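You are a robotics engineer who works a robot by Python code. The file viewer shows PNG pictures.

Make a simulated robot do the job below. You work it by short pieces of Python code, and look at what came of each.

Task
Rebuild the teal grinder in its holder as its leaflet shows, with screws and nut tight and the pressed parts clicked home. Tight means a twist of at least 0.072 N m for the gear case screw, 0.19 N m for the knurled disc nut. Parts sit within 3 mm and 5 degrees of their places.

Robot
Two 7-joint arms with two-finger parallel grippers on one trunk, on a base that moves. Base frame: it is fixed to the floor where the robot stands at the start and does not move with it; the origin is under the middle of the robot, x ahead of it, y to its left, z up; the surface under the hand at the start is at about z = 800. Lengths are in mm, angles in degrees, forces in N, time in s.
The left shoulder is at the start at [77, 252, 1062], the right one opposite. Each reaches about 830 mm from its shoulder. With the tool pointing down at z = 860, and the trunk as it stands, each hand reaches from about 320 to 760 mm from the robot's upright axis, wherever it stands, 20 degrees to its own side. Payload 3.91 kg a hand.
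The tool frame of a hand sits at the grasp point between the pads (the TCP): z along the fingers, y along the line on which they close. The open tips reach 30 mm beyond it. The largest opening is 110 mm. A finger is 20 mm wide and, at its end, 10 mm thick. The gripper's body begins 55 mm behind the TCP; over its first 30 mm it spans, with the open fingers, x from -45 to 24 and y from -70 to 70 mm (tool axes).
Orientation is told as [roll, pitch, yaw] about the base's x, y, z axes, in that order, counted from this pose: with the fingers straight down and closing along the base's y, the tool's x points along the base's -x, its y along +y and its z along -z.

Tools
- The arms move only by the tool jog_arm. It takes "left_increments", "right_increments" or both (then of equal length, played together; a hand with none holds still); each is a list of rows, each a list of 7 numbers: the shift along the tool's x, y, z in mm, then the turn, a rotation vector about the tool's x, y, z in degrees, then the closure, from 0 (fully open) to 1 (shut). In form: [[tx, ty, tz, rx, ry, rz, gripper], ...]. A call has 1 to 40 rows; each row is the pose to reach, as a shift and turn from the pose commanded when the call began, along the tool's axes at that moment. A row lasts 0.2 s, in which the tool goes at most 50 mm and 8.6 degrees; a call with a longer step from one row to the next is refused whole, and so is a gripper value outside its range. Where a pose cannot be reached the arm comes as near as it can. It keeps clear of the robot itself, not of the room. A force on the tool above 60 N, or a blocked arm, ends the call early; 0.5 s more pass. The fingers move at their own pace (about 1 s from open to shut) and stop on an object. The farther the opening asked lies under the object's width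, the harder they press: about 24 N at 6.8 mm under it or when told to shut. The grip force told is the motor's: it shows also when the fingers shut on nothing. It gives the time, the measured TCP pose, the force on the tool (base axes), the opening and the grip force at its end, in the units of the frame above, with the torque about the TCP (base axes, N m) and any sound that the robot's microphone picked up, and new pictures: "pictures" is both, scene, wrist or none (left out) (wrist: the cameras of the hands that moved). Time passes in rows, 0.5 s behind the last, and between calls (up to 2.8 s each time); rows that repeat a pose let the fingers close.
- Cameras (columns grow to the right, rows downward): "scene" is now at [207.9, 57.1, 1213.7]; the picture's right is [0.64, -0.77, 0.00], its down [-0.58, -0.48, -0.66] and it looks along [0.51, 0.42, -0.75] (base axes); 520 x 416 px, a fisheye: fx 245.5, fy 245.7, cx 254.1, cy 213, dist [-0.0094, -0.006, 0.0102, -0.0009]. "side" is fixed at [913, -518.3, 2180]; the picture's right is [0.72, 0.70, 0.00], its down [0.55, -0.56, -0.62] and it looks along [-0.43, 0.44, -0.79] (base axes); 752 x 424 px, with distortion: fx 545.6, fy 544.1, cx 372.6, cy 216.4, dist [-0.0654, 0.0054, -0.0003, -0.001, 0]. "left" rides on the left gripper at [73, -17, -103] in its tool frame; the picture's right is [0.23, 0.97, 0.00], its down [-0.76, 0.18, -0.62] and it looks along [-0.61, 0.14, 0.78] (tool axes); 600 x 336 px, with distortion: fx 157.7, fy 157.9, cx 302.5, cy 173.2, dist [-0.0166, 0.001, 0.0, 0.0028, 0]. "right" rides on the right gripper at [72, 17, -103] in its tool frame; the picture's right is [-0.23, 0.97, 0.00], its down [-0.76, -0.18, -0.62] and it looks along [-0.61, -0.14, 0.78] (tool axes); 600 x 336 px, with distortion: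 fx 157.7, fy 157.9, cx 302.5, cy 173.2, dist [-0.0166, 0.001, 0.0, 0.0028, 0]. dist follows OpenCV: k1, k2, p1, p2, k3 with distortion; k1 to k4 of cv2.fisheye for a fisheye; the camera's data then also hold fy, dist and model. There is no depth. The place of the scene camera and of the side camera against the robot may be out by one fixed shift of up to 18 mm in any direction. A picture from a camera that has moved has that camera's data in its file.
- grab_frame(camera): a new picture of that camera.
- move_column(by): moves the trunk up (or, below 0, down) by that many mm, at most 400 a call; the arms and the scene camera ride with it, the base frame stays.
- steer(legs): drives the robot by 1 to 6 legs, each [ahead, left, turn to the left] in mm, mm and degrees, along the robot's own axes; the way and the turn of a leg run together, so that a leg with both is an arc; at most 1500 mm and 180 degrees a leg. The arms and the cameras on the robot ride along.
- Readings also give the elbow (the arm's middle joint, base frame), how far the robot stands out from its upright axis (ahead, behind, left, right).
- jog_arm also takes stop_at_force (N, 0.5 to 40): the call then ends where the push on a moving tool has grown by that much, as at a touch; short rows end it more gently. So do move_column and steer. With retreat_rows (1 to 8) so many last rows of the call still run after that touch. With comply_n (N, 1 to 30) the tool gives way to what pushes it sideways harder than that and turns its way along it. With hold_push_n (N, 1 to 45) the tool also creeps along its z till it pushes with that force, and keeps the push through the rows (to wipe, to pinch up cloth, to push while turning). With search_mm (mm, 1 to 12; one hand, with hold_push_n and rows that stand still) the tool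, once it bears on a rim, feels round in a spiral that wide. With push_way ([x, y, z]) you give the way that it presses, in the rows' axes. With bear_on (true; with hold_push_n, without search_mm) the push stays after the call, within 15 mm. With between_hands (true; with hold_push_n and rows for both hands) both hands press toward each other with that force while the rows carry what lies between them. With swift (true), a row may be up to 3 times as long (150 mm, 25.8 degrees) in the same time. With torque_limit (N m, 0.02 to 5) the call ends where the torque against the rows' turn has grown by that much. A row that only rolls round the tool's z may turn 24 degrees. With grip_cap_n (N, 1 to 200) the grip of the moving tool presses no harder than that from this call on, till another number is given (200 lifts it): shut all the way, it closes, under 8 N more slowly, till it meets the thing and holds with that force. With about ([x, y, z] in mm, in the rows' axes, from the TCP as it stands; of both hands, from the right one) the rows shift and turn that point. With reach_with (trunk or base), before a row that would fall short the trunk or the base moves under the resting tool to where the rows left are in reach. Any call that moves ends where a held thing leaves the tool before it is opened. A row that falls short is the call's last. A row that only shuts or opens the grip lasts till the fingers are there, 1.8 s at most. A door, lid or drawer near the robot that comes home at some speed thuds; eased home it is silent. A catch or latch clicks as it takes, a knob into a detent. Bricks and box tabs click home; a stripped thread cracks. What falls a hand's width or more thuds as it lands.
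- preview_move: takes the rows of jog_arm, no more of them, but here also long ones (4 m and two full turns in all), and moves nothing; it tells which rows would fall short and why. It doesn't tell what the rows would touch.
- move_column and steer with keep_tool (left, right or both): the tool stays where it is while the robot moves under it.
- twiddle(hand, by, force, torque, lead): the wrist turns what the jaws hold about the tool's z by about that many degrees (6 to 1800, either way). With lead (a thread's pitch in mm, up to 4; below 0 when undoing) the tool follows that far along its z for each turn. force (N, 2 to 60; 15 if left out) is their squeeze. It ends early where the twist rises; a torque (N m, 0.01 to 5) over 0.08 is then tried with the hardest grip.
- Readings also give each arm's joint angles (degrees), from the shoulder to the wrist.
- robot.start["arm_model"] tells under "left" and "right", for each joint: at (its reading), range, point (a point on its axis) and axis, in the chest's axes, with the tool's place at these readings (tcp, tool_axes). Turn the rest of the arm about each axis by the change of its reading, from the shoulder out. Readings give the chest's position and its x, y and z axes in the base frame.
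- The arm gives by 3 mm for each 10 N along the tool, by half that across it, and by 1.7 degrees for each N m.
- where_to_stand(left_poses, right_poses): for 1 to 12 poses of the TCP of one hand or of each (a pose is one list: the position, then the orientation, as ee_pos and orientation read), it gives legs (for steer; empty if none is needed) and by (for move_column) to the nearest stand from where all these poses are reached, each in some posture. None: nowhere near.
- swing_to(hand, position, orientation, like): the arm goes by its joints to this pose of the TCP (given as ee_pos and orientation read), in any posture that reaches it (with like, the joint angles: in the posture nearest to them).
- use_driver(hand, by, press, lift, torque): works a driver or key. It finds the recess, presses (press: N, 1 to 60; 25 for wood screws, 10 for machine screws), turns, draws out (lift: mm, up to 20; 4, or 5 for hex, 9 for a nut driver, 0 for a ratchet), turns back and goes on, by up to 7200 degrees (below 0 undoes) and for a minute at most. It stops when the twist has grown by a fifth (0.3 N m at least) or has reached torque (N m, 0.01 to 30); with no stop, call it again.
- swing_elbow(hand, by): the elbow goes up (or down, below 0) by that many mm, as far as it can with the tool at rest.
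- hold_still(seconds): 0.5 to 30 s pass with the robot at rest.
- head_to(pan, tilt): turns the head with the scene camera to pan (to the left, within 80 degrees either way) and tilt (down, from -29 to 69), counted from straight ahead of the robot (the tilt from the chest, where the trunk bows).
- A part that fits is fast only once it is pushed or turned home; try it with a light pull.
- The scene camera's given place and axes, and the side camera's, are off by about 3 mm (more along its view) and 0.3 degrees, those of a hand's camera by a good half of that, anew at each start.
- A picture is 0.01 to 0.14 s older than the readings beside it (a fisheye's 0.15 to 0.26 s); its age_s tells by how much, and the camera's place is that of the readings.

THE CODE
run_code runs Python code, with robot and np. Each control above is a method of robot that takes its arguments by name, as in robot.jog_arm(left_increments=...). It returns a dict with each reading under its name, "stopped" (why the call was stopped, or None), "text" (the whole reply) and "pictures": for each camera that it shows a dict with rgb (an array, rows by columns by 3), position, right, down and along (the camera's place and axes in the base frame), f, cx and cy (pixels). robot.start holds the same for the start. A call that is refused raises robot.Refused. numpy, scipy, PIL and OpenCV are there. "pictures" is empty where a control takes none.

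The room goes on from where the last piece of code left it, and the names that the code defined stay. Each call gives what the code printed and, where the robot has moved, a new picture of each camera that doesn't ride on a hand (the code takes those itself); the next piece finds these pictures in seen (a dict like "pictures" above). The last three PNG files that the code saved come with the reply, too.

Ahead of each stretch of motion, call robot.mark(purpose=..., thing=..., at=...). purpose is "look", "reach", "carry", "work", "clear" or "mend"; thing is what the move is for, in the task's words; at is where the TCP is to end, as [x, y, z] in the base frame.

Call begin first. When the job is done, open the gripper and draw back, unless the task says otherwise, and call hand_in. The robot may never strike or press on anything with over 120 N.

Request:
begin()

```text
The code runs in /workdir/runs/start0.
time: 0.0
left_ee_pos: [317.1, 416.1, 1105.3]
left_orientation: [0.0, 0.0, 0.0]
left_contact_force: [-0.3, 0.0, 1.4]
left_torque: [0.03, 0.0, -0.02]
left_gripper_width: 110.0
left_gripper_force: 0.0
left_joint angles: [53.9, 118.2, 6.2, 120.0, 128.2, -100.0, 29.6]
left_elbow: [46.5, 546.1, 1223.3]
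right_ee_pos: [495.3, 51.1, 1069.5]
right_orientation: [0.0, -0.1, 0.0]
right_contact_force: [0.4, 0.5, 0.4]
right_torque: [-0.02, -0.01, -0.02]
right_gripper_width: 110.2
right_gripper_force: 0.0
right_joint angles: [135.3, -0.9, -71.8, 71.8, -82.7, 110.9, -103.8]
right_elbow: [399.3, -218.8, 1149.8]
trunk travel left (down, up): [-325.0, 189.0]
robot x, y, heading: [0.4, -3.3, -0.0]
stands out: [541.0, 311.0, 624.0, 313.0]
chest position: [59.9, -0.2, 1071.9]
chest axes: [[0.8457, 0.0, -0.5337], [0.0, 1.0, 0.0], [0.5337, 0.0, 0.8457]]
head pan, tilt: [39.5, 49.0]
at 0 s; pictures: scene, side
```

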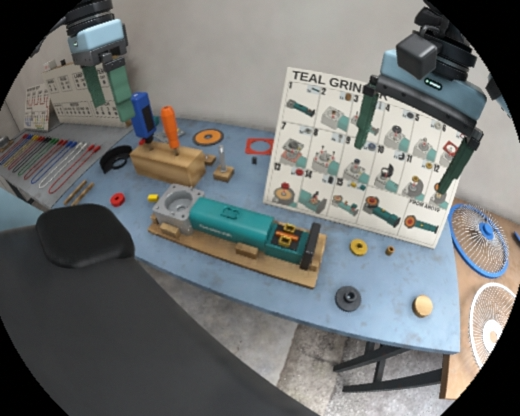

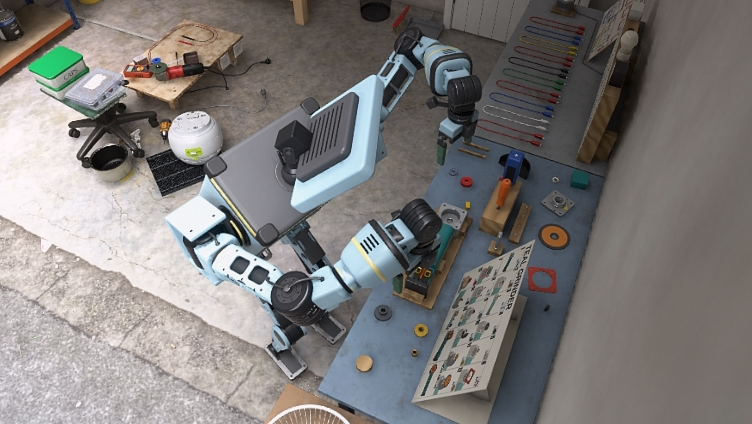

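```python
from PIL import Image
import cv2, os, json
print(robot.start.keys())
for k,v in robot.start.items():
    if k not in('pictures','text'): print(k,v)
def save(p,name,scale=1,crop=None):
    im=Image.fromarray(p['rgb'] if isinstance(p,dict) else p)
    if crop: im=im.crop(crop)
    im=im.resize((int(im.width*scale),int(im.height*scale)),Image.LANCZOS)
    im.save(name)
P={}
for c in ['scene','side','left','right']:
    r=robot.grab_frame(camera=c)
    print(r.keys())
    P[c]=r['pictures'][c]
    print({k:v for k,v in P[c].items() if k!='rgb'})
save(P['scene'],'scene.png',3)
save(P['left'],'left.png',2.5)
save(P['right'],'right.png',2.5)
print(os.getcwd())
```

```text
dict_keys(['stopped', 'text', 'time', 'left_ee_pos', 'left_orientation', 'left_contact_force', 'left_torque', 'left_gripper_width', 'left_gripper_force', 'left_joint angles', 'left_elbow', 'right_ee_pos', 'right_orientation', 'right_contact_force', 'right_torque', 'right_gripper_width', 'right_gripper_force', 'right_joint angles', 'right_elbow', 'trunk travel left (down, up)', 'robot x, y, heading', 'stands out', 'chest position', 'chest axes', 'head pan, tilt', 'pictures', 'arm_model'])
stopped None
time 0.0
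left_ee_pos [317.1, 416.1, 1105.3]
left_orientation [0.0, 0.0, 0.0]
left_contact_force [-0.3, 0.0, 1.4]
left_torque [0.03, 0.0, -0.02]
left_gripper_width 110.0
left_gripper_force 0.0
left_joint angles [53.9, 118.2, 6.2, 120.0, 128.2, -100.0, 29.6]
left_elbow [46.5, 546.1, 1223.3]
right_ee_pos [495.3, 51.1, 1069.5]
right_orientation [0.0, -0.1, 0.0]
right_contact_force [0.4, 0.5, 0.4]
right_torque [-0.02, -0.01, -0.02]
right_gripper_width 110.2
right_gripper_force 0.0
right_joint angles [135.3, -0.9, -71.8, 71.8, -82.7, 110.9, -103.8]
right_elbow [399.3, -218.8, 1149.8]
trunk travel left (down, up) [-325.0, 189.0]
robot x, y, heading [0.4, -3.3, -0.0]
stands out [541.0, 311.0, 624.0, 313.0]
chest position [59.9, -0.2, 1071.9]
chest axes [[0.8457, 0.0, -0.5337], [0.0, 1.0, 0.0], [0.5337, 0.0, 0.8457]]
head pan, tilt [39.5, 49.0]
arm_model {'left': {'at': [53.91, 118.22, 6.24, 120.01, 128.18, -100.03, 29.61], 'range': [[-66.0, 170.0], [-23.0, 147.0], [-147.0, 147.0], [2.0, 144.0], [-164.0, 164.0], [-115.0, 115.0], [-172.0, 172.0]], 'point': [[20.0, 182.0, 0.0], [20.0, 252.0, 0.0], [-18.2, 340.0, 27.8], [-91.9, 543.7, 118.5], [-32.2, 518.1, 198.1], [99.6, 416.7, 324.5], [129.0, 416.7, 278.1]], 'axis': [[0.0, -1.0, 0.0], [0.589, 0.0, 0.8081], [0.3822, -0.8811, -0.2786], [0.7719, 0.4701, -0.428], [-0.6311, 0.4852, -0.6052], [-0.4167, -0.8701, -0.2631], [-0.5343, 0.0003, 0.8453]], 'slides': [False, False, False, False, False, False, False], 'tcp': [201.1, 416.7, 163.9], 'tool_axes': [[-0.8453, -0.0014, -0.5343], [-0.0011, 1.0, -0.001], [0.5343, -0.0003, -0.8453]]}, 'right': {'at': [135.27, -0.95, -71.78, 71.81, -82.68, 110.87, -103.81], 'range': [[-66.0, 170.0], [-23.0, 147.0], [-147.0, 147.0], [2.0, 144.0], [-164.0, 164.0], [-115.0, 115.0], [-172.0, 172.0]], 'point': [[20.0, -182.0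, 0.0], [20.0, -252.0, 0.0], [90.3, -250.3, 70.9], [247.2, -218.0, 242.7], [269.2, -137.2, 302.3], [268.8, 52.3, 390.0], [298.2, 52.3, 343.6]], 'axis': [[0.0, -1.0, 0.0], [0.7105, 0.0, -0.7037], [0.7036, 0.0166, 0.7104], [-0.6712, -0.3126, 0.6721], [-0.0018, 0.9074, 0.4202], [-0.8207, 0.2387, -0.5191], [0.5345, -0.0001, -0.8452]], 'slides': [False, False, False, False, False, False, False], 'tcp': [370.4, 52.3, 229.5], 'tool_axes': [[-0.8452, 0.0, -0.5345], [0.0, 1.0, -0.0001], [0.5345, -0.0001, -0.8452]]}}
dict_keys(['stopped', 'text', 'taken', 'pictures'])
{'position': array([ 207.9,   57.1, 1213.7]), 'right': array([ 0.6366, -0.7712,  0.    ]), 'down': array([-0.5818, -0.4803, -0.6564]), 'along': array([ 0.5062,  0.4179, -0.7544]), 'f': 245.5, 'cx': 254.1, 'cy': 213.0, 'fy': 245.7, 'dist': array([-0.0094, -0.006 ,  0.0102, -0.0009]), 'model': 'fisheye', 'age_s': 0.165}
dict_keys(['stopped', 'text', 'taken', 'pictures'])
{'position': array([ 913. , -518.3, 2180. ]), 'right': array([0.7169, 0.6971, 0.    ]), 'down': array([ 0.5493, -0.5649, -0.6158]), 'along': array([-0.4293,  0.4415, -0.7879]), 'f': 545.6, 'cx': 372.6, 'cy': 216.4, 'fy': 544.1, 'dist': array([-0.0654,  0.0054, -0.0003, -0.001 ,  0.    ]), 'model': 'radial', 'age_s': 0.133}
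dict_keys(['stopped', 'text', 'taken', 'pictures'])
{'position': array([ 245.2,  400.8, 1207.1]), 'right': array([-2.279e-01,  9.737e-01, -4.000e-04]), 'down': array([0.7617, 0.1786, 0.6228]), 'along': array([ 0.6065,  0.1416, -0.7823]), 'f': 157.7, 'cx': 302.5, 'cy': 173.2, 'fy': 157.9, 'dist': array([-0.0166,  0.001 ,  0.    ,  0.0028,  0.    ]), 'model': 'radial', 'age_s': 0.114}
dict_keys(['stopped', 'text', 'taken', 'pictures'])
{'position': array([ 423.1,   69.6, 1172.5]), 'right': array([2.274e-01, 9.738e-01, 4.000e-04]), 'down': array([ 0.7608, -0.1778,  0.6242]), 'along': array([ 0.6079, -0.1417, -0.7812]), 'f': 157.7, 'cx': 302.5, 'cy': 173.2, 'fy': 157.9, 'dist': array([-0.0166,  0.001 ,  0.    ,  0.0028,  0.    ]), 'model': 'radial', 'age_s': 0.119}
/workdir/runs/start0
at 0 s; pictures: scene.png, left.png, right.png
```

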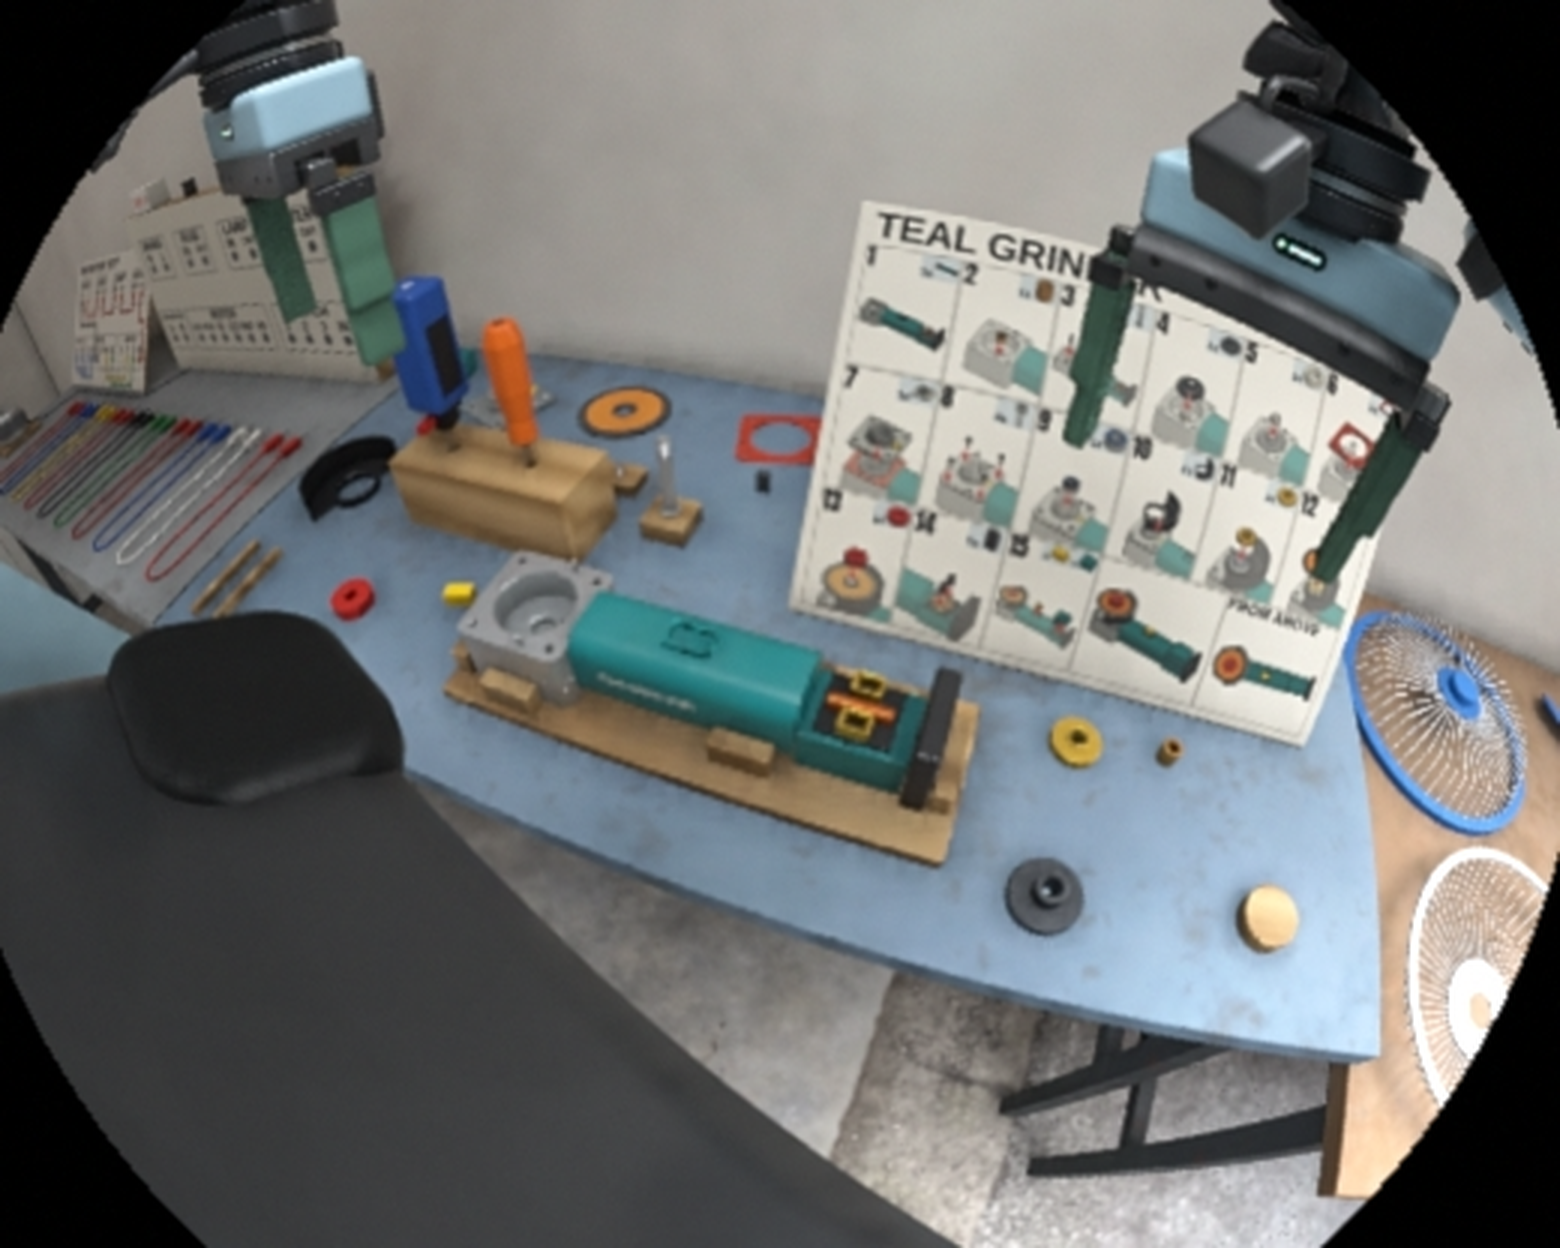

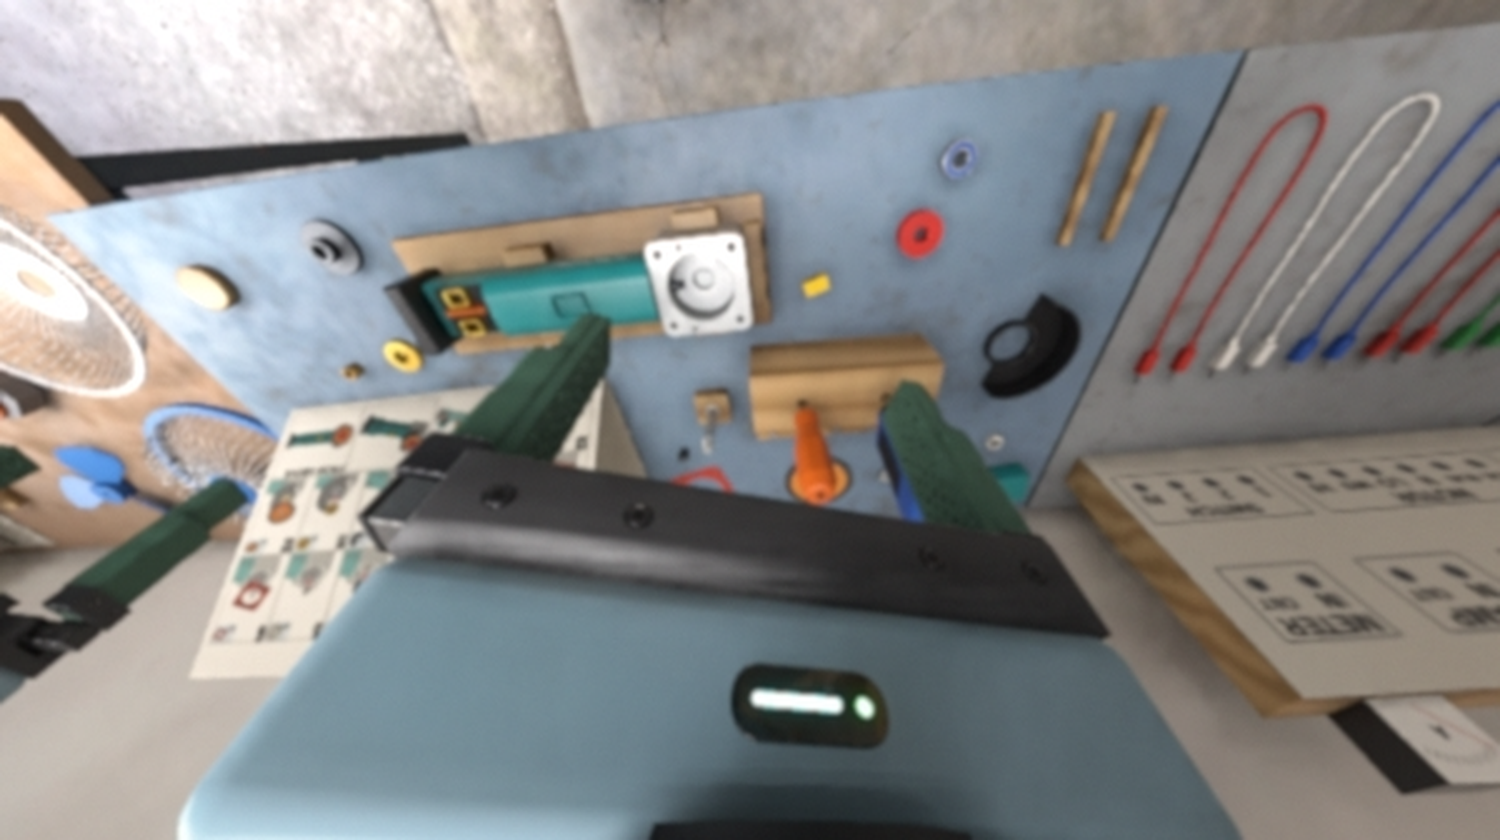

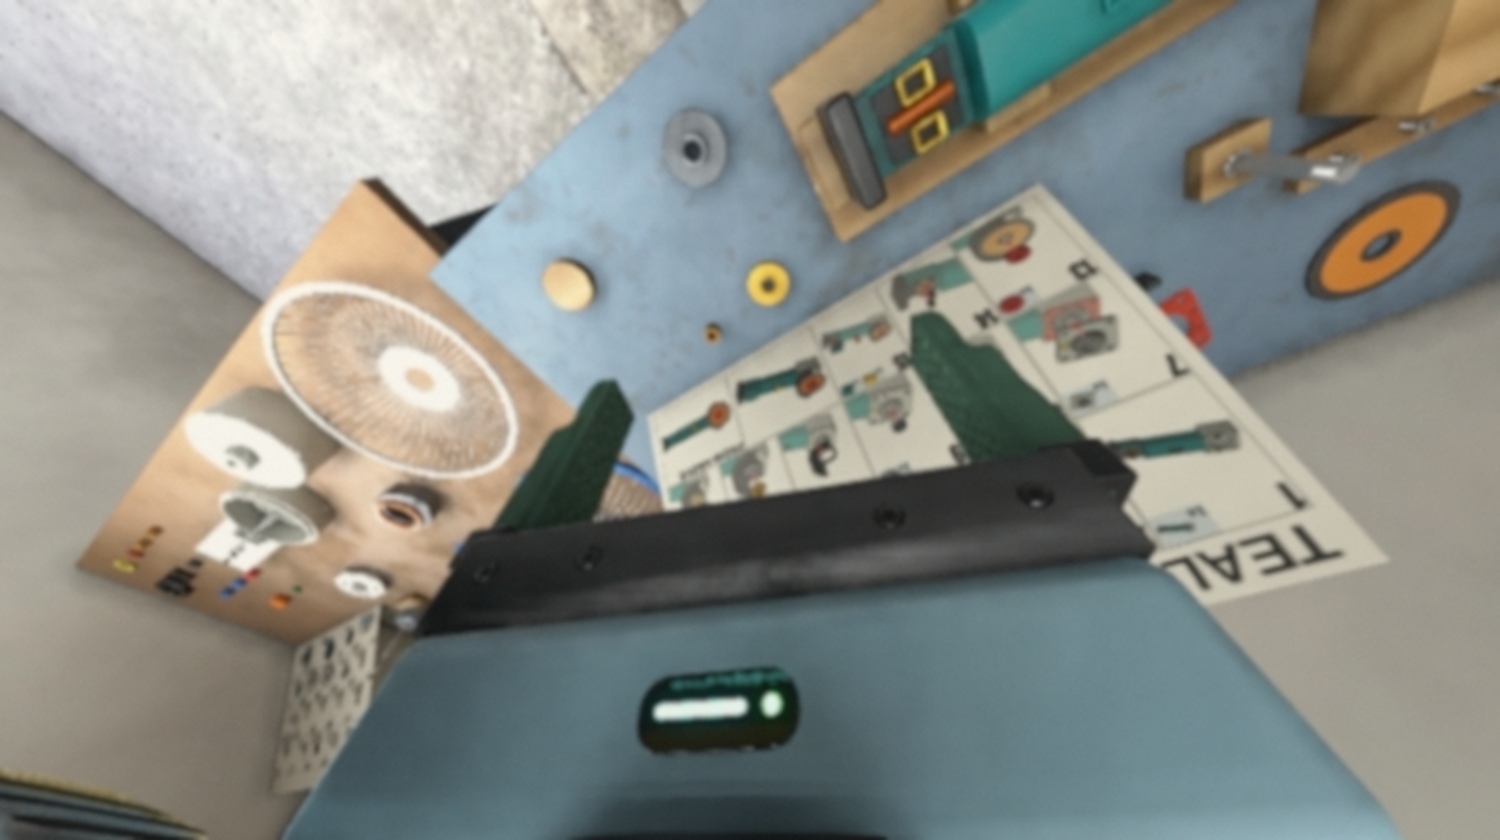

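```python
from scipy.spatial.transform import Rotation as Rot
def grab(c,n=1):
    ps=[robot.grab_frame(camera=c)['pictures'][c] for i in range(n)]
    p=dict(ps[-1]); p['rgb']=np.mean([q['rgb'].astype(float) for q in ps],0).round().astype(np.uint8)
    return p
def Kof(p): return np.array([[p['f'],0,p['cx']],[0,p['fy'],p['cy']],[0,0,1.]])
def Rof(p): return np.array([p['right'],p['down'],p['along']],float)
def proj(p,X):
    X=np.atleast_2d(np.asarray(X,float)); Y=(X-p['position'])@Rof(p).T
    if p['model']=='fisheye':
        r=np.hypot(Y[:,0],Y[:,1]); th=np.arctan2(r,Y[:,2]); k=p['dist']
        td=th*(1+k[0]*th**2+k[1]*th**4+k[2]*th**6+k[3]*th**8)
        s=td/np.maximum(r,1e-9); x=Y[:,0]*s;y=Y[:,1]*s
    else:
        z=np.maximum(Y[:,2],1e-3)
        a=Y[:,0]/z;b=Y[:,1]/z;k1,k2,p1,p2,k3=p['dist'];r2=a*a+b*b
        d=1+k1*r2+k2*r2**2+k3*r2**3
        x=a*d+2*p1*a*b+p2*(r2+2*a*a);y=b*d+p1*(r2+2*b*b)+2*p2*a*b
    return np.c_[x*p['f']+p['cx'],y*p['fy']+p['cy']]
def ray(p,uv):
    uv=np.array(uv,float).reshape(1,1,2)
    if p['model']=='fisheye':
        x=(uv[0,0,0]-p['cx'])/p['f'];y=(uv[0,0,1]-p['cy'])/p['fy'];td=np.hypot(x,y);th=td;k=p['dist']
        for i in range(20): th=td/(1+k[0]*th**2+k[1]*th**4+k[2]*th**6+k[3]*th**8)
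        d=np.array([np.sin(th)*x/max(td,1e-9),np.sin(th)*y/max(td,1e-9),np.cos(th)])
    else:
        n=cv2.undistortPointsIter(uv,Kof(p),np.array(p['dist']),None,None,(3,50,1e-9))[0,0]
        d=np.array([n[0],n[1],1.])
    d=Rof(p).T@d
    return d/np.linalg.norm(d)
def onz(p,uv,z):
    d=ray(p,uv);return p['position']+d*(z-p['position'][2])/d[2]
def tri(*obs):
    A=np.zeros((3,3));b=np.zeros(3)
    for p,uv in obs:
        d=ray(p,uv);M=np.eye(3)-np.outer(d,d);A+=M;b+=M@p['position']
    X=np.linalg.solve(A,b)
    return X.round(1),[ (proj(p,X)[0]-uv).round(1) for p,uv in obs]
def plane(p,O,U,V,nu,nv):
    u,v=np.meshgrid(np.arange(nu),np.arange(nv))
    X=np.array(O)+u.reshape(-1,1)*np.array(U)+v.reshape(-1,1)*np.array(V)
    uv=proj(p,X).astype(np.float32).reshape(nv,nu,2)
    return cv2.remap(p['rgb'],uv[...,0],uv[...,1],cv2.INTER_CUBIC)
for c in P: P[c]=grab(c,8)
save(P['side'],'side.png',4,(330,110,640,424))
save(P['scene'],'scene.png',6,(255,55,475,255))
save(P['right'],'right.png',5,(240,60,570,250))
```

```text
at 0 s; pictures: side.png, scene.png, right.png
```

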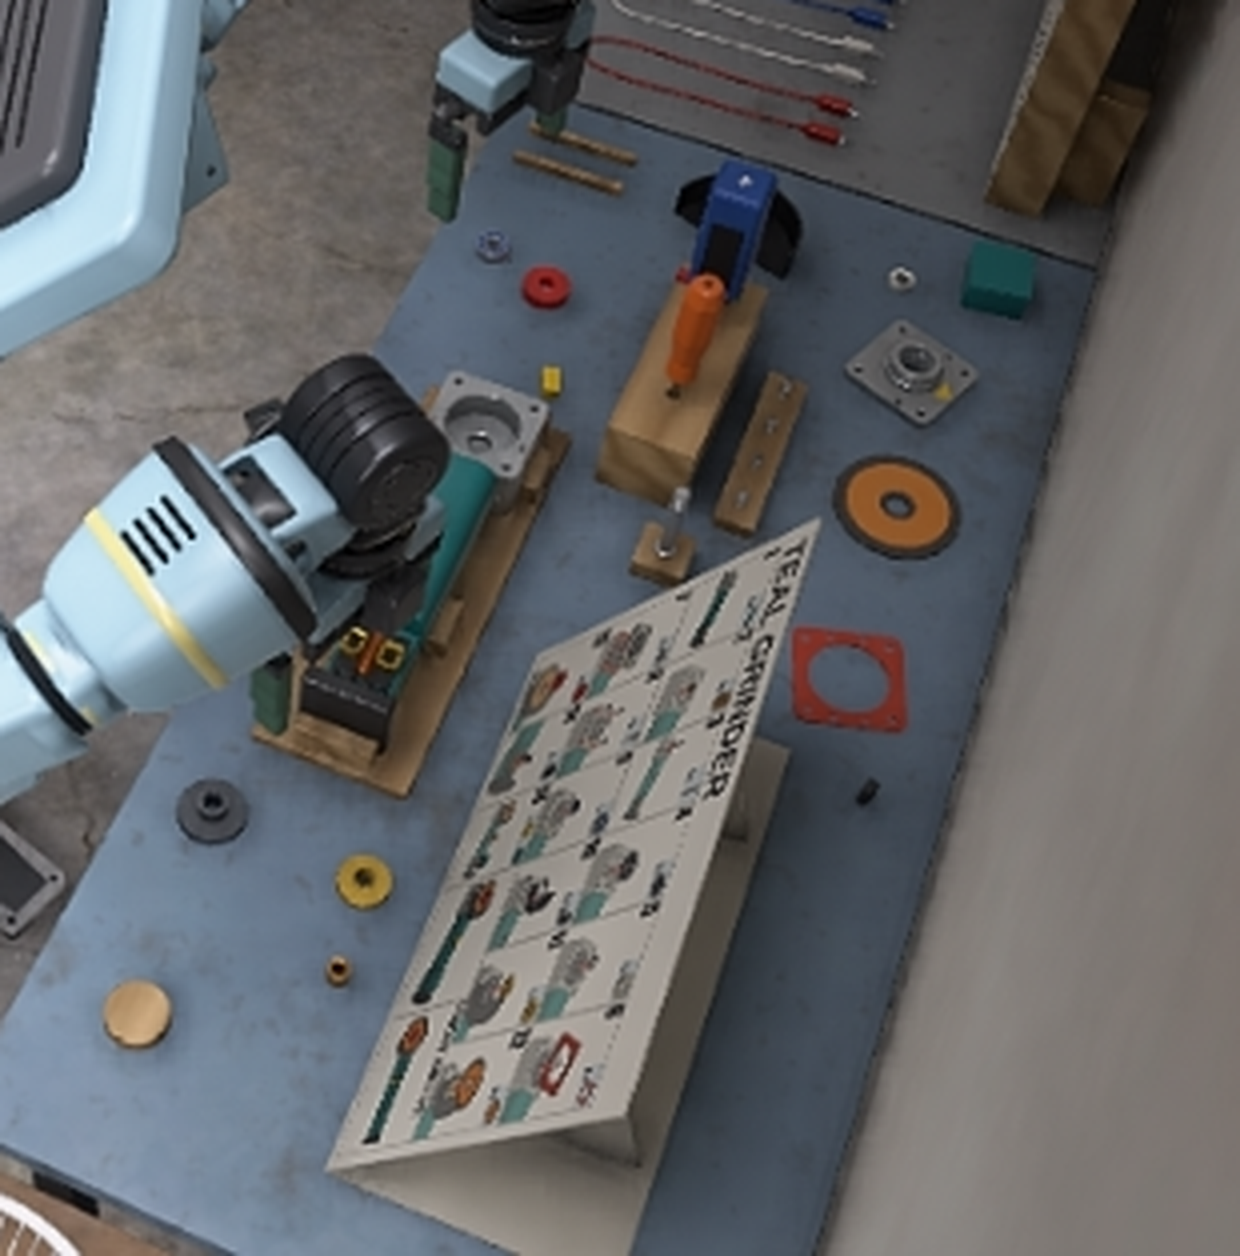

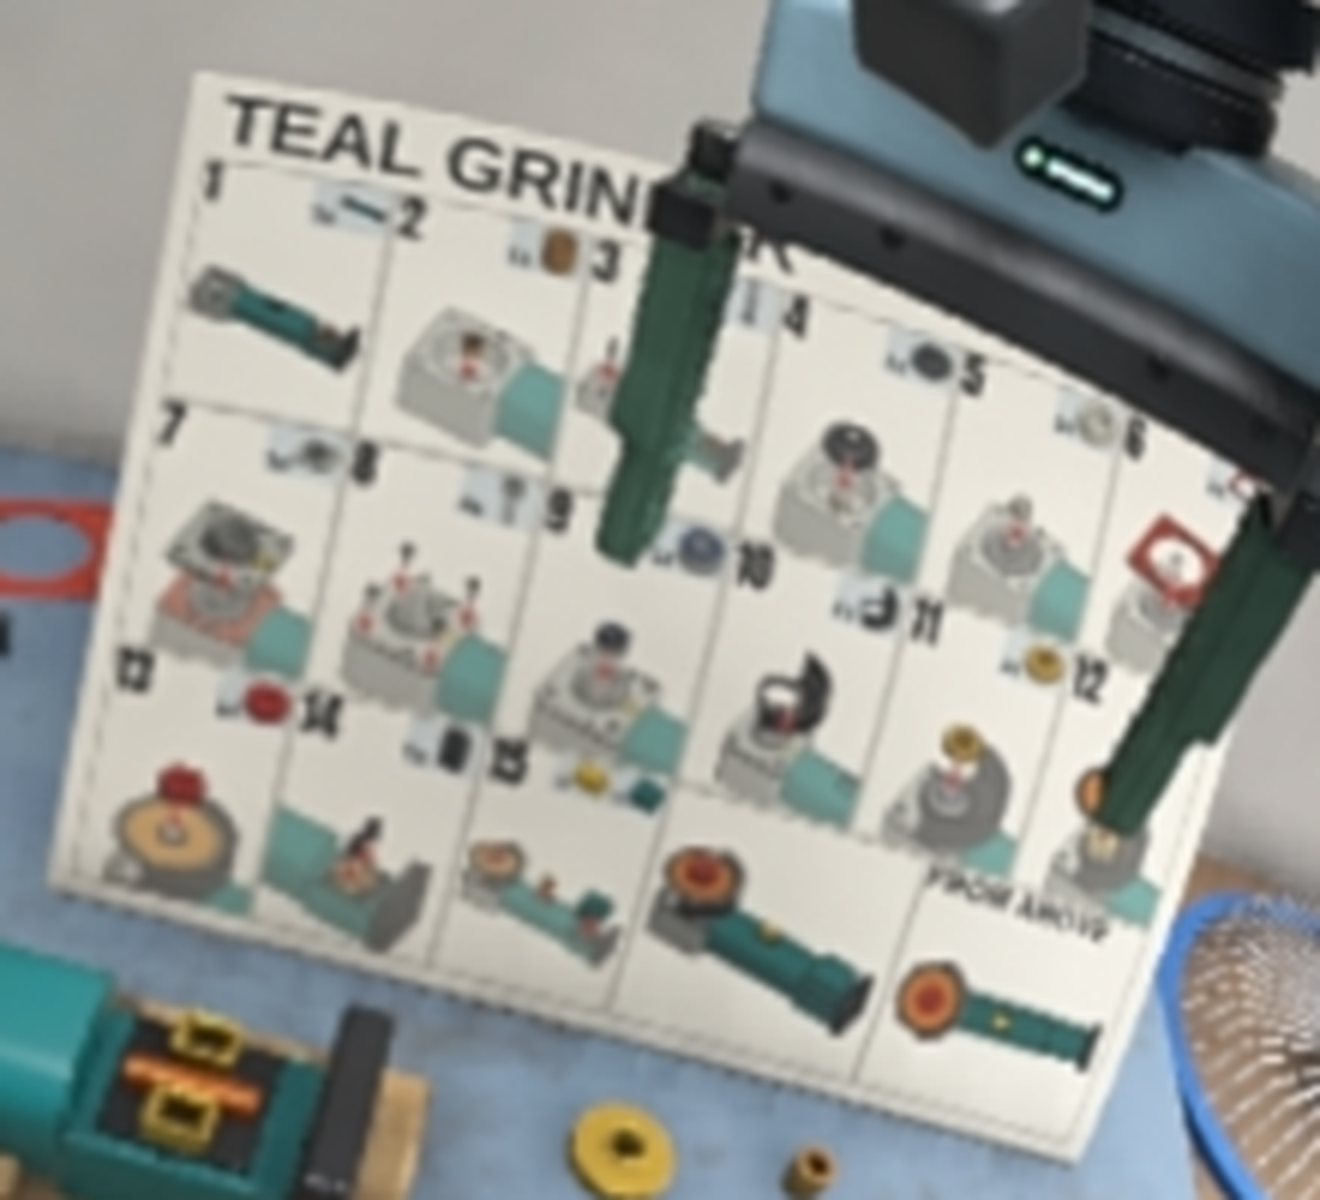

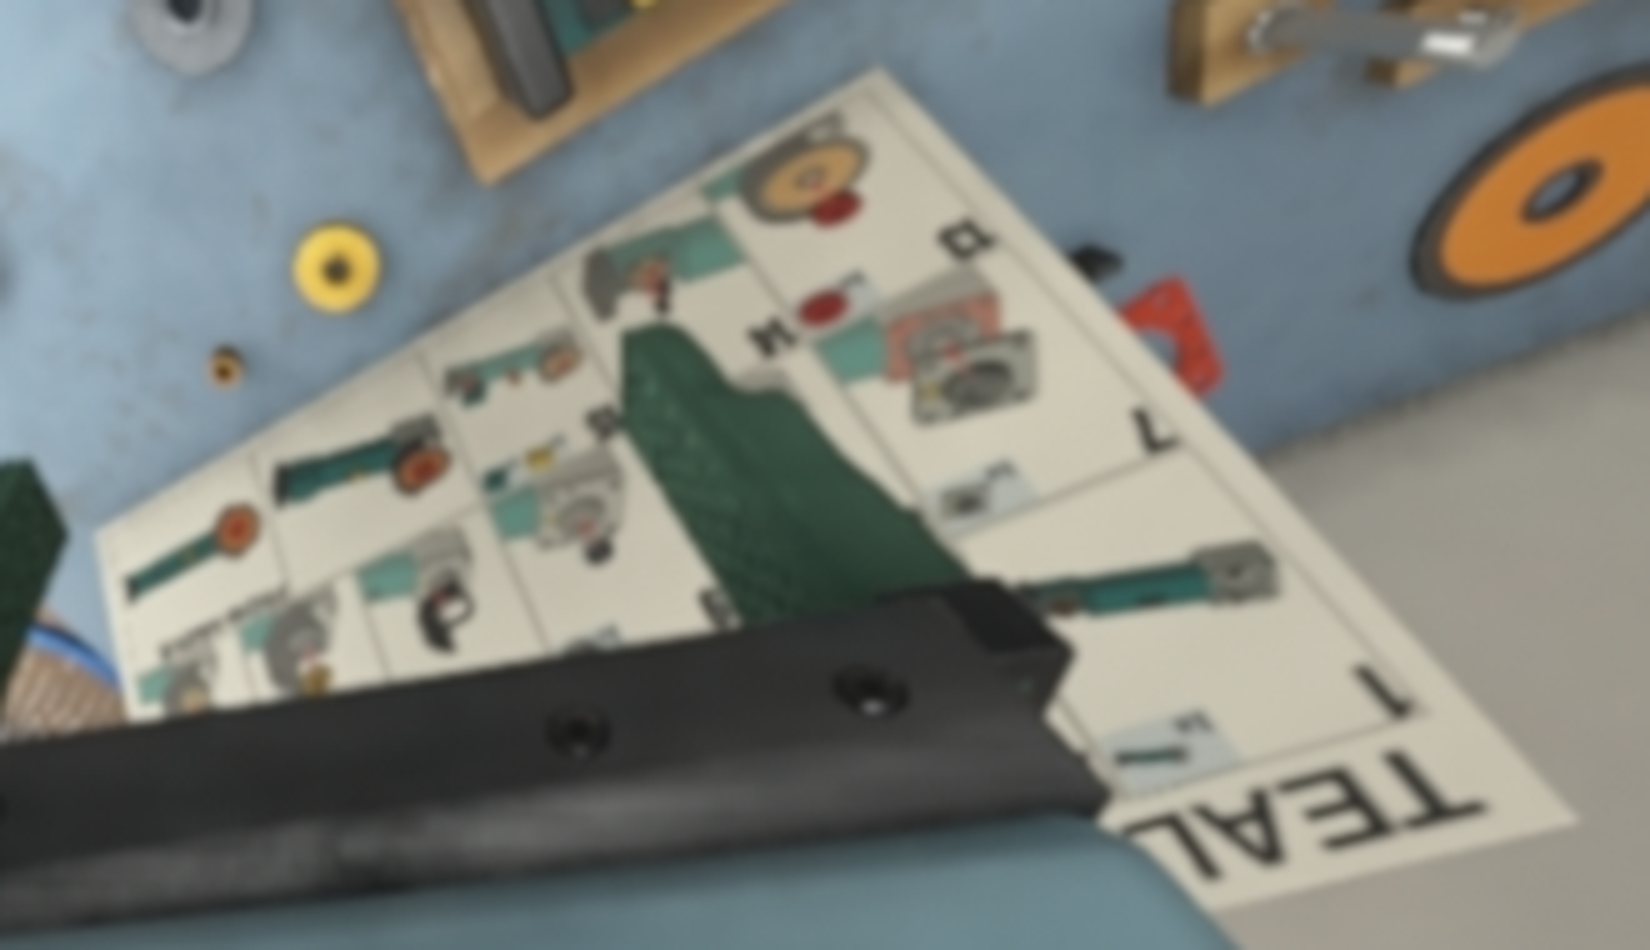

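```python
S,D,L,R_=P['scene'],P['side'],P['left'],P['right']
def sd(x,y): return (330+(x+.5)/4-.5,110+(y+.5)/4-.5)
def sc3(x,y): return ((x+.5)/3-.5,(y+.5)/3-.5)
def w25(x,y): return ((x+.5)/2.5-.5,(y+.5)/2.5-.5)
T={}
T['leafTL']=tri((S,sc3(864,201)),(D,sd(820,518)),(R_,w25(1388,559)))
T['leafBL']=tri((S,sc3(790,606)),(D,sd(535,658)),(R_,w25(1039,183)))
T['leafBR']=tri((S,sc3(1305,745)),(D,sd(326,1168)),(R_,w25(647,415)),(L,w25(291,408)))
T['leafTR']=tri((D,sd(626,1116)),(L,w25(191,677)))
T['flange']=tri((S,sc3(1077,738)),(D,sd(364,879)),(R_,w25(768,284)),(L,w25(401,356)))
T['bush']=tri((S,sc3(1172,747)),(D,sd(338,967)),(R_,w25(712,334)),(L,w25(350,372)))
T['gear']=tri((S,sc3(1050,885)),(D,sd(212,800)),(R_,w25(692,150)),(L,w25(320,250)))
T['puck']=tri((S,sc3(1272,917)),(D,sd(137,1012)),(R_,w25(567,285)),(L,w25(203,288)))
T['nut']=tri((S,sc3(352,596)),(D,sd(546,283)),(L,w25(921,234)))
T['slider']=tri((S,sc3(458,591)),(D,sd(551,378)),(L,w25(817,286)))
T['bearing']=tri((D,sd(492,244)),(L,w25(959,160)))
T['washer']=tri((D,sd(901,278)),(L,w25(995,442)))
T['disc']=tri((S,sc3(625,410)),(D,sd(897,505)),(R_,w25(1383,243)))
T['gasket']=tri((S,sc3(783,438)),(D,sd(850,678)))
T['brush']=tri((S,sc3(763,481)),(D,sd(868,792)),(L,w25(684,454)),(R_,w25(1147,281)))
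T['spindle_top']=tri((S,sc3(663,440)),(D,sd(682,493)),(L,w25(708,446)),(R_,w25(1350,168)))
T['orange_top']=tri((S,sc3(499,322)),(D,sd(708,285)),(L,w25(820,495)))
T['blue_top']=tri((S,sc3(418,283)),(D,sd(745,181)))
T['hole_a']=tri((S,sc3(472,621)),(D,sd(459,381)),(L,w25(732,246)))
T['hole_b']=tri((S,sc3(520,559)),(D,sd(534,408)),(L,w25(739,318)))
T['hole_c']=tri((S,sc3(598,577)),(D,sd(506,468)),(L,w25(672,326)))
T['hole_d']=tri((S,sc3(549,649)),(L,w25(657,254)))
for k,v in T.items(): print(k,v)
for nm,uv in dict(cover=(912,372),cap=(1000,270),s1=(786,388),s2=(772,425),s3=(757,461),s4=(741,498),red=(683,274),guard=(738,230)).items(): print(nm,onz(D,sd(*uv),815))
for c in ['side','left','scene']:
    im=plane(P[c],[900,900,803],[0,-0.75,0],[-0.75,0,0],1500,950); Image.fromarray(im).save('top_'+c+'.png')
```

```text
leafTL (array([ 652.5,  332.5, 1072.5]), [array([0.3, 3.1]), array([-0.1,  0.4]), array([9.9, 5.3])])
leafBL (array([510.6, 278. , 815.8]), [array([1.2, 1.9]), array([-0.1, -0.3]), array([2.5, 0.5])])
leafBR (array([ 652.1, -112.4,  812.6]), [array([-2.2,  2.3]), array([-0.7, -0.2]), array([-0.1,  1.1]), array([-0.7,  1.6])])
leafTR (array([ 794.7,  -58.7, 1063.8]), [array([-1.3,  0.2]), array([1.1, 0.6])])
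flange (array([537.8,  54.9, 815.1]), [array([-0.9,  2. ]), array([-0.4,  0.1]), array([0.9, 0.1]), array([-0.6,  1.5])])
bush (array([569.9,  -7.6, 820.5]), [array([-1.6,  2.1]), array([-0.2,  0.1]), array([0.4, 0.3]), array([-1.1,  1.5])])
gear (array([426.5,  22.3, 824.9]), [array([-0.6,  1.2]), array([0. , 0.6]), array([ 1. , -1.4]), array([-0.9,  1.3])])
puck (array([ 495.8, -122.8,  817.7]), [array([-2.3,  0.7]), array([-0.2,  0.3]), array([-0.5,  0.3]), array([-1.3,  0.9])])
nut (array([289.3, 563.4, 826.7]), [array([ 1.1, -0. ]), array([-1.3, -0. ]), array([1.7, 1.1])])
slider (array([354.9, 488.1, 825.4]), [array([1.1, 0.4]), array([-1.1, -0.4]), array([1.1, 1.2])])
bearing (array([233.3, 563. , 831.4]), [array([-0.8,  0.2]), array([0.7, 1.3])])
washer (array([499.1, 789.5, 808.4]), [array([-1.1,  1.5]), array([1.8, 1.1])])
disc (array([626.3, 587.9, 811.4]), [array([0.6, 2. ]), array([-0.2, -0.2]), array([4.2, 1.3])])
gasket (array([688.8, 427.8, 814.4]), [array([0.4, 0.4]), array([ 0.2, -0.5])])
brush (array([688.4, 423. , 738.6]), [array([7.7, 6.9]), array([-11.4, -15.1]), array([9.7, 4.2]), array([-15.2,  15.3])])
spindle_top (array([522.2, 414.6, 895.8]), [array([0.5, 3.2]), array([-1.2,  0.2]), array([0.7, 2.6]), array([ 4.7, -0.3])])
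orange_top (array([ 456.1,  502.9, 1005.2]), [array([1.3, 2.3]), array([-1.3, -0.4]), array([1.8, 3.5])])
blue_top (array([ 432.7,  577.5, 1040.2]), [array([0.1, 0. ]), array([-0. , -0.1])])
hole_a (array([326.2, 400.8, 874.7]), [array([1.1, 0.6]), array([-0.7, -0.6]), array([0.8, 1.2])])
hole_b (array([383.6, 419.5, 875.6]), [array([1.4, 1.1]), array([-1.1, -0.8]), array([1.2, 1.8])])
hole_c (array([405.3, 361.3, 874.7]), [array([0.8, 1.8]), array([-0.5, -0.9]), array([0.6, 1.9])])
hole_d (array([343.8, 341.9, 875.8]), [array([-0.2,  0.2]), array([-0.1,  0.3])])
cover [562.87771661 709.10494373 815.        ]
cap [556.02962952 859.79430531 815.        ]
s1 [497.84505847 622.22908574 815.        ]
s2 [511.56640072 582.33979615 815.        ]
s3 [523.79042867 543.8067876  815.        ]
s4 [535.71332852 504.93196119 815.        ]
red [363.93997477 665.18391478 815.        ]
guard [367.85971675 740.28735805 815.        ]
at 0 s; pictures: top_side.png, top_left.png, top_scene.png
```

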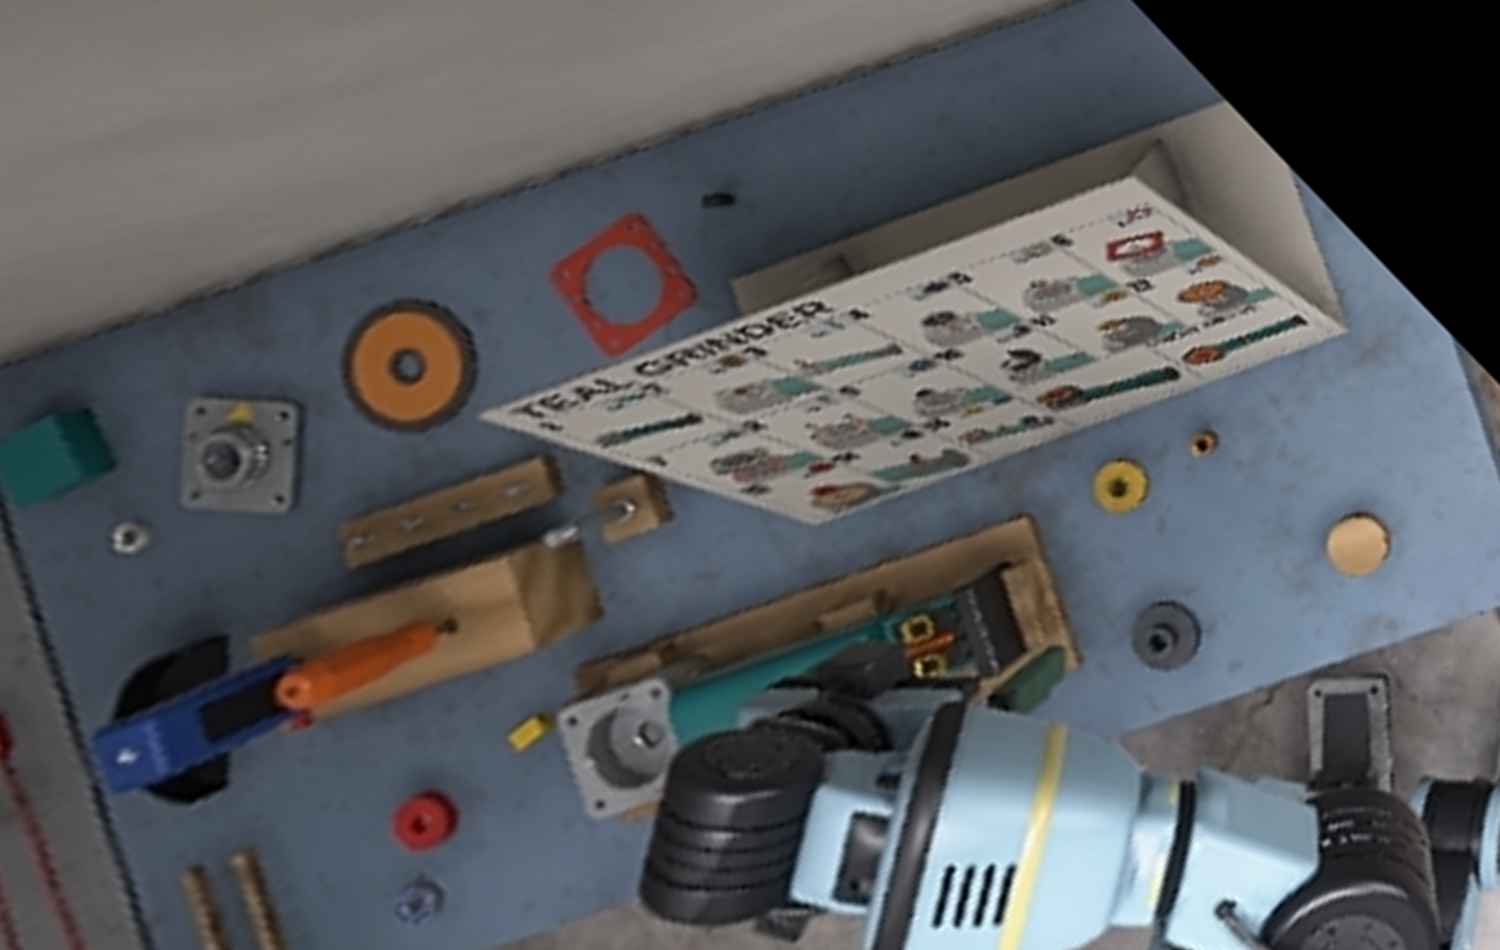

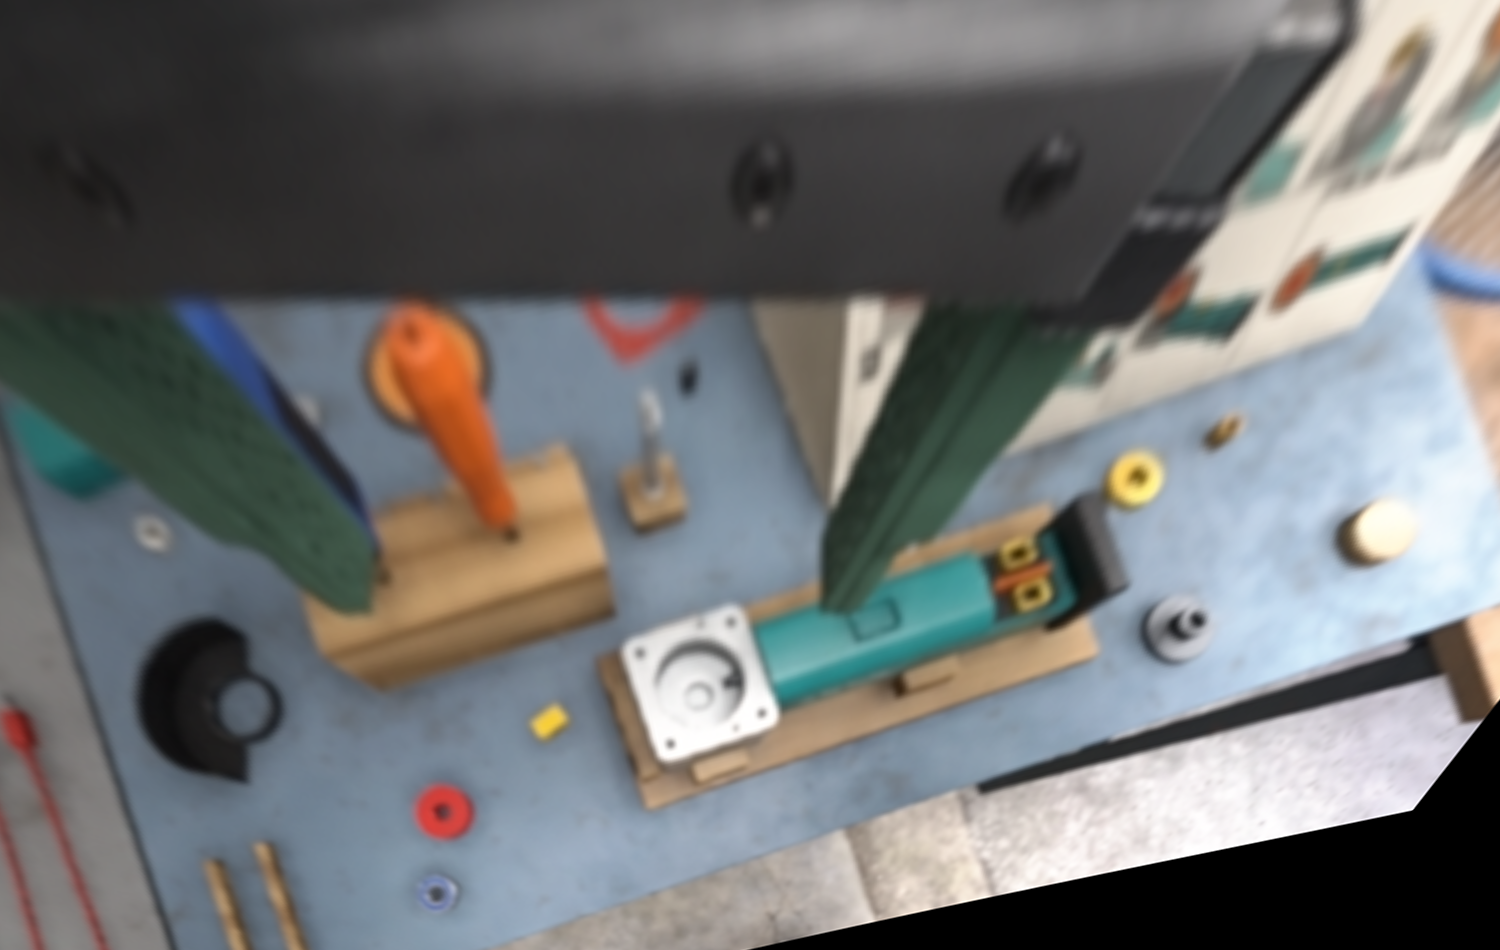

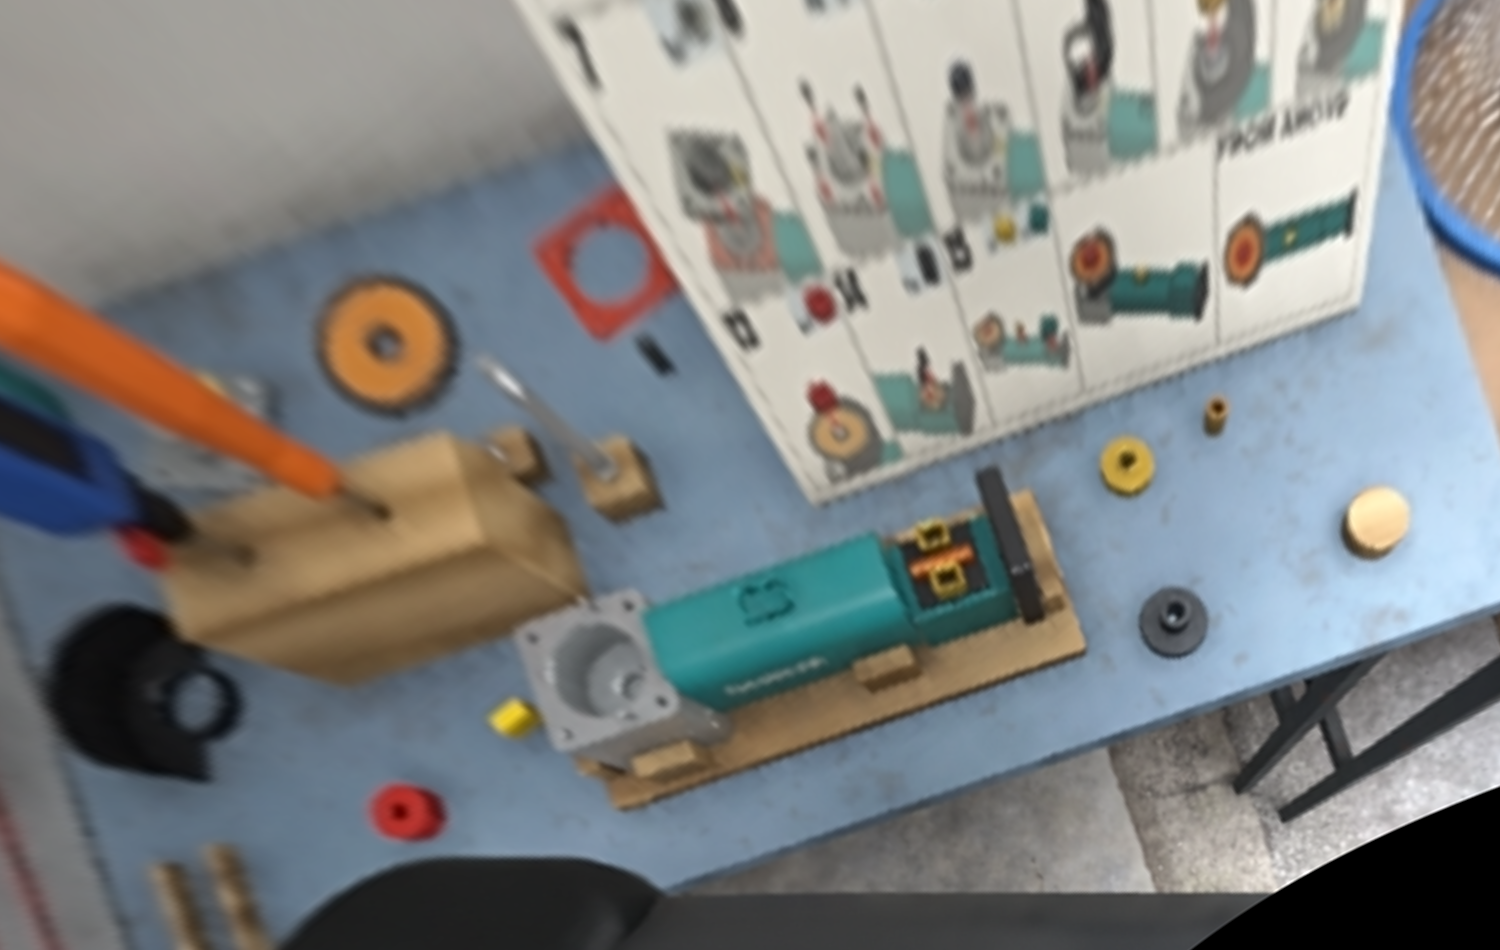

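```python
import time
save(D,'a.png',4,(150,60,480,424))
save(S,'b.png',8,(95,80,275,215))
save(L,'c.png',8,(230,30,450,210))
print(robot.start['text'])
print([m for m in dir(robot) if not m.startswith('_')])
```

```text
time: 0.0
left_ee_pos: [317.1, 416.1, 1105.3]
left_orientation: [0.0, 0.0, 0.0]
left_contact_force: [-0.3, 0.0, 1.4]
left_torque: [0.03, 0.0, -0.02]
left_gripper_width: 110.0
left_gripper_force: 0.0
left_joint angles: [53.9, 118.2, 6.2, 120.0, 128.2, -100.0, 29.6]
left_elbow: [46.5, 546.1, 1223.3]
right_ee_pos: [495.3, 51.1, 1069.5]
right_orientation: [0.0, -0.1, 0.0]
right_contact_force: [0.4, 0.5, 0.4]
right_torque: [-0.02, -0.01, -0.02]
right_gripper_width: 110.2
right_gripper_force: 0.0
right_joint angles: [135.3, -0.9, -71.8, 71.8, -82.7, 110.9, -103.8]
right_elbow: [399.3, -218.8, 1149.8]
trunk travel left (down, up): [-325.0, 189.0]
robot x, y, heading: [0.4, -3.3, -0.0]
stands out: [541.0, 311.0, 624.0, 313.0]
chest position: [59.9, -0.2, 1071.9]
chest axes: [[0.8457, 0.0, -0.5337], [0.0, 1.0, 0.0], [0.5337, 0.0, 0.8457]]
head pan, tilt: [39.5, 49.0]
['Refused', 'start']
at 0 s; pictures: a.png, b.png, c.png
```

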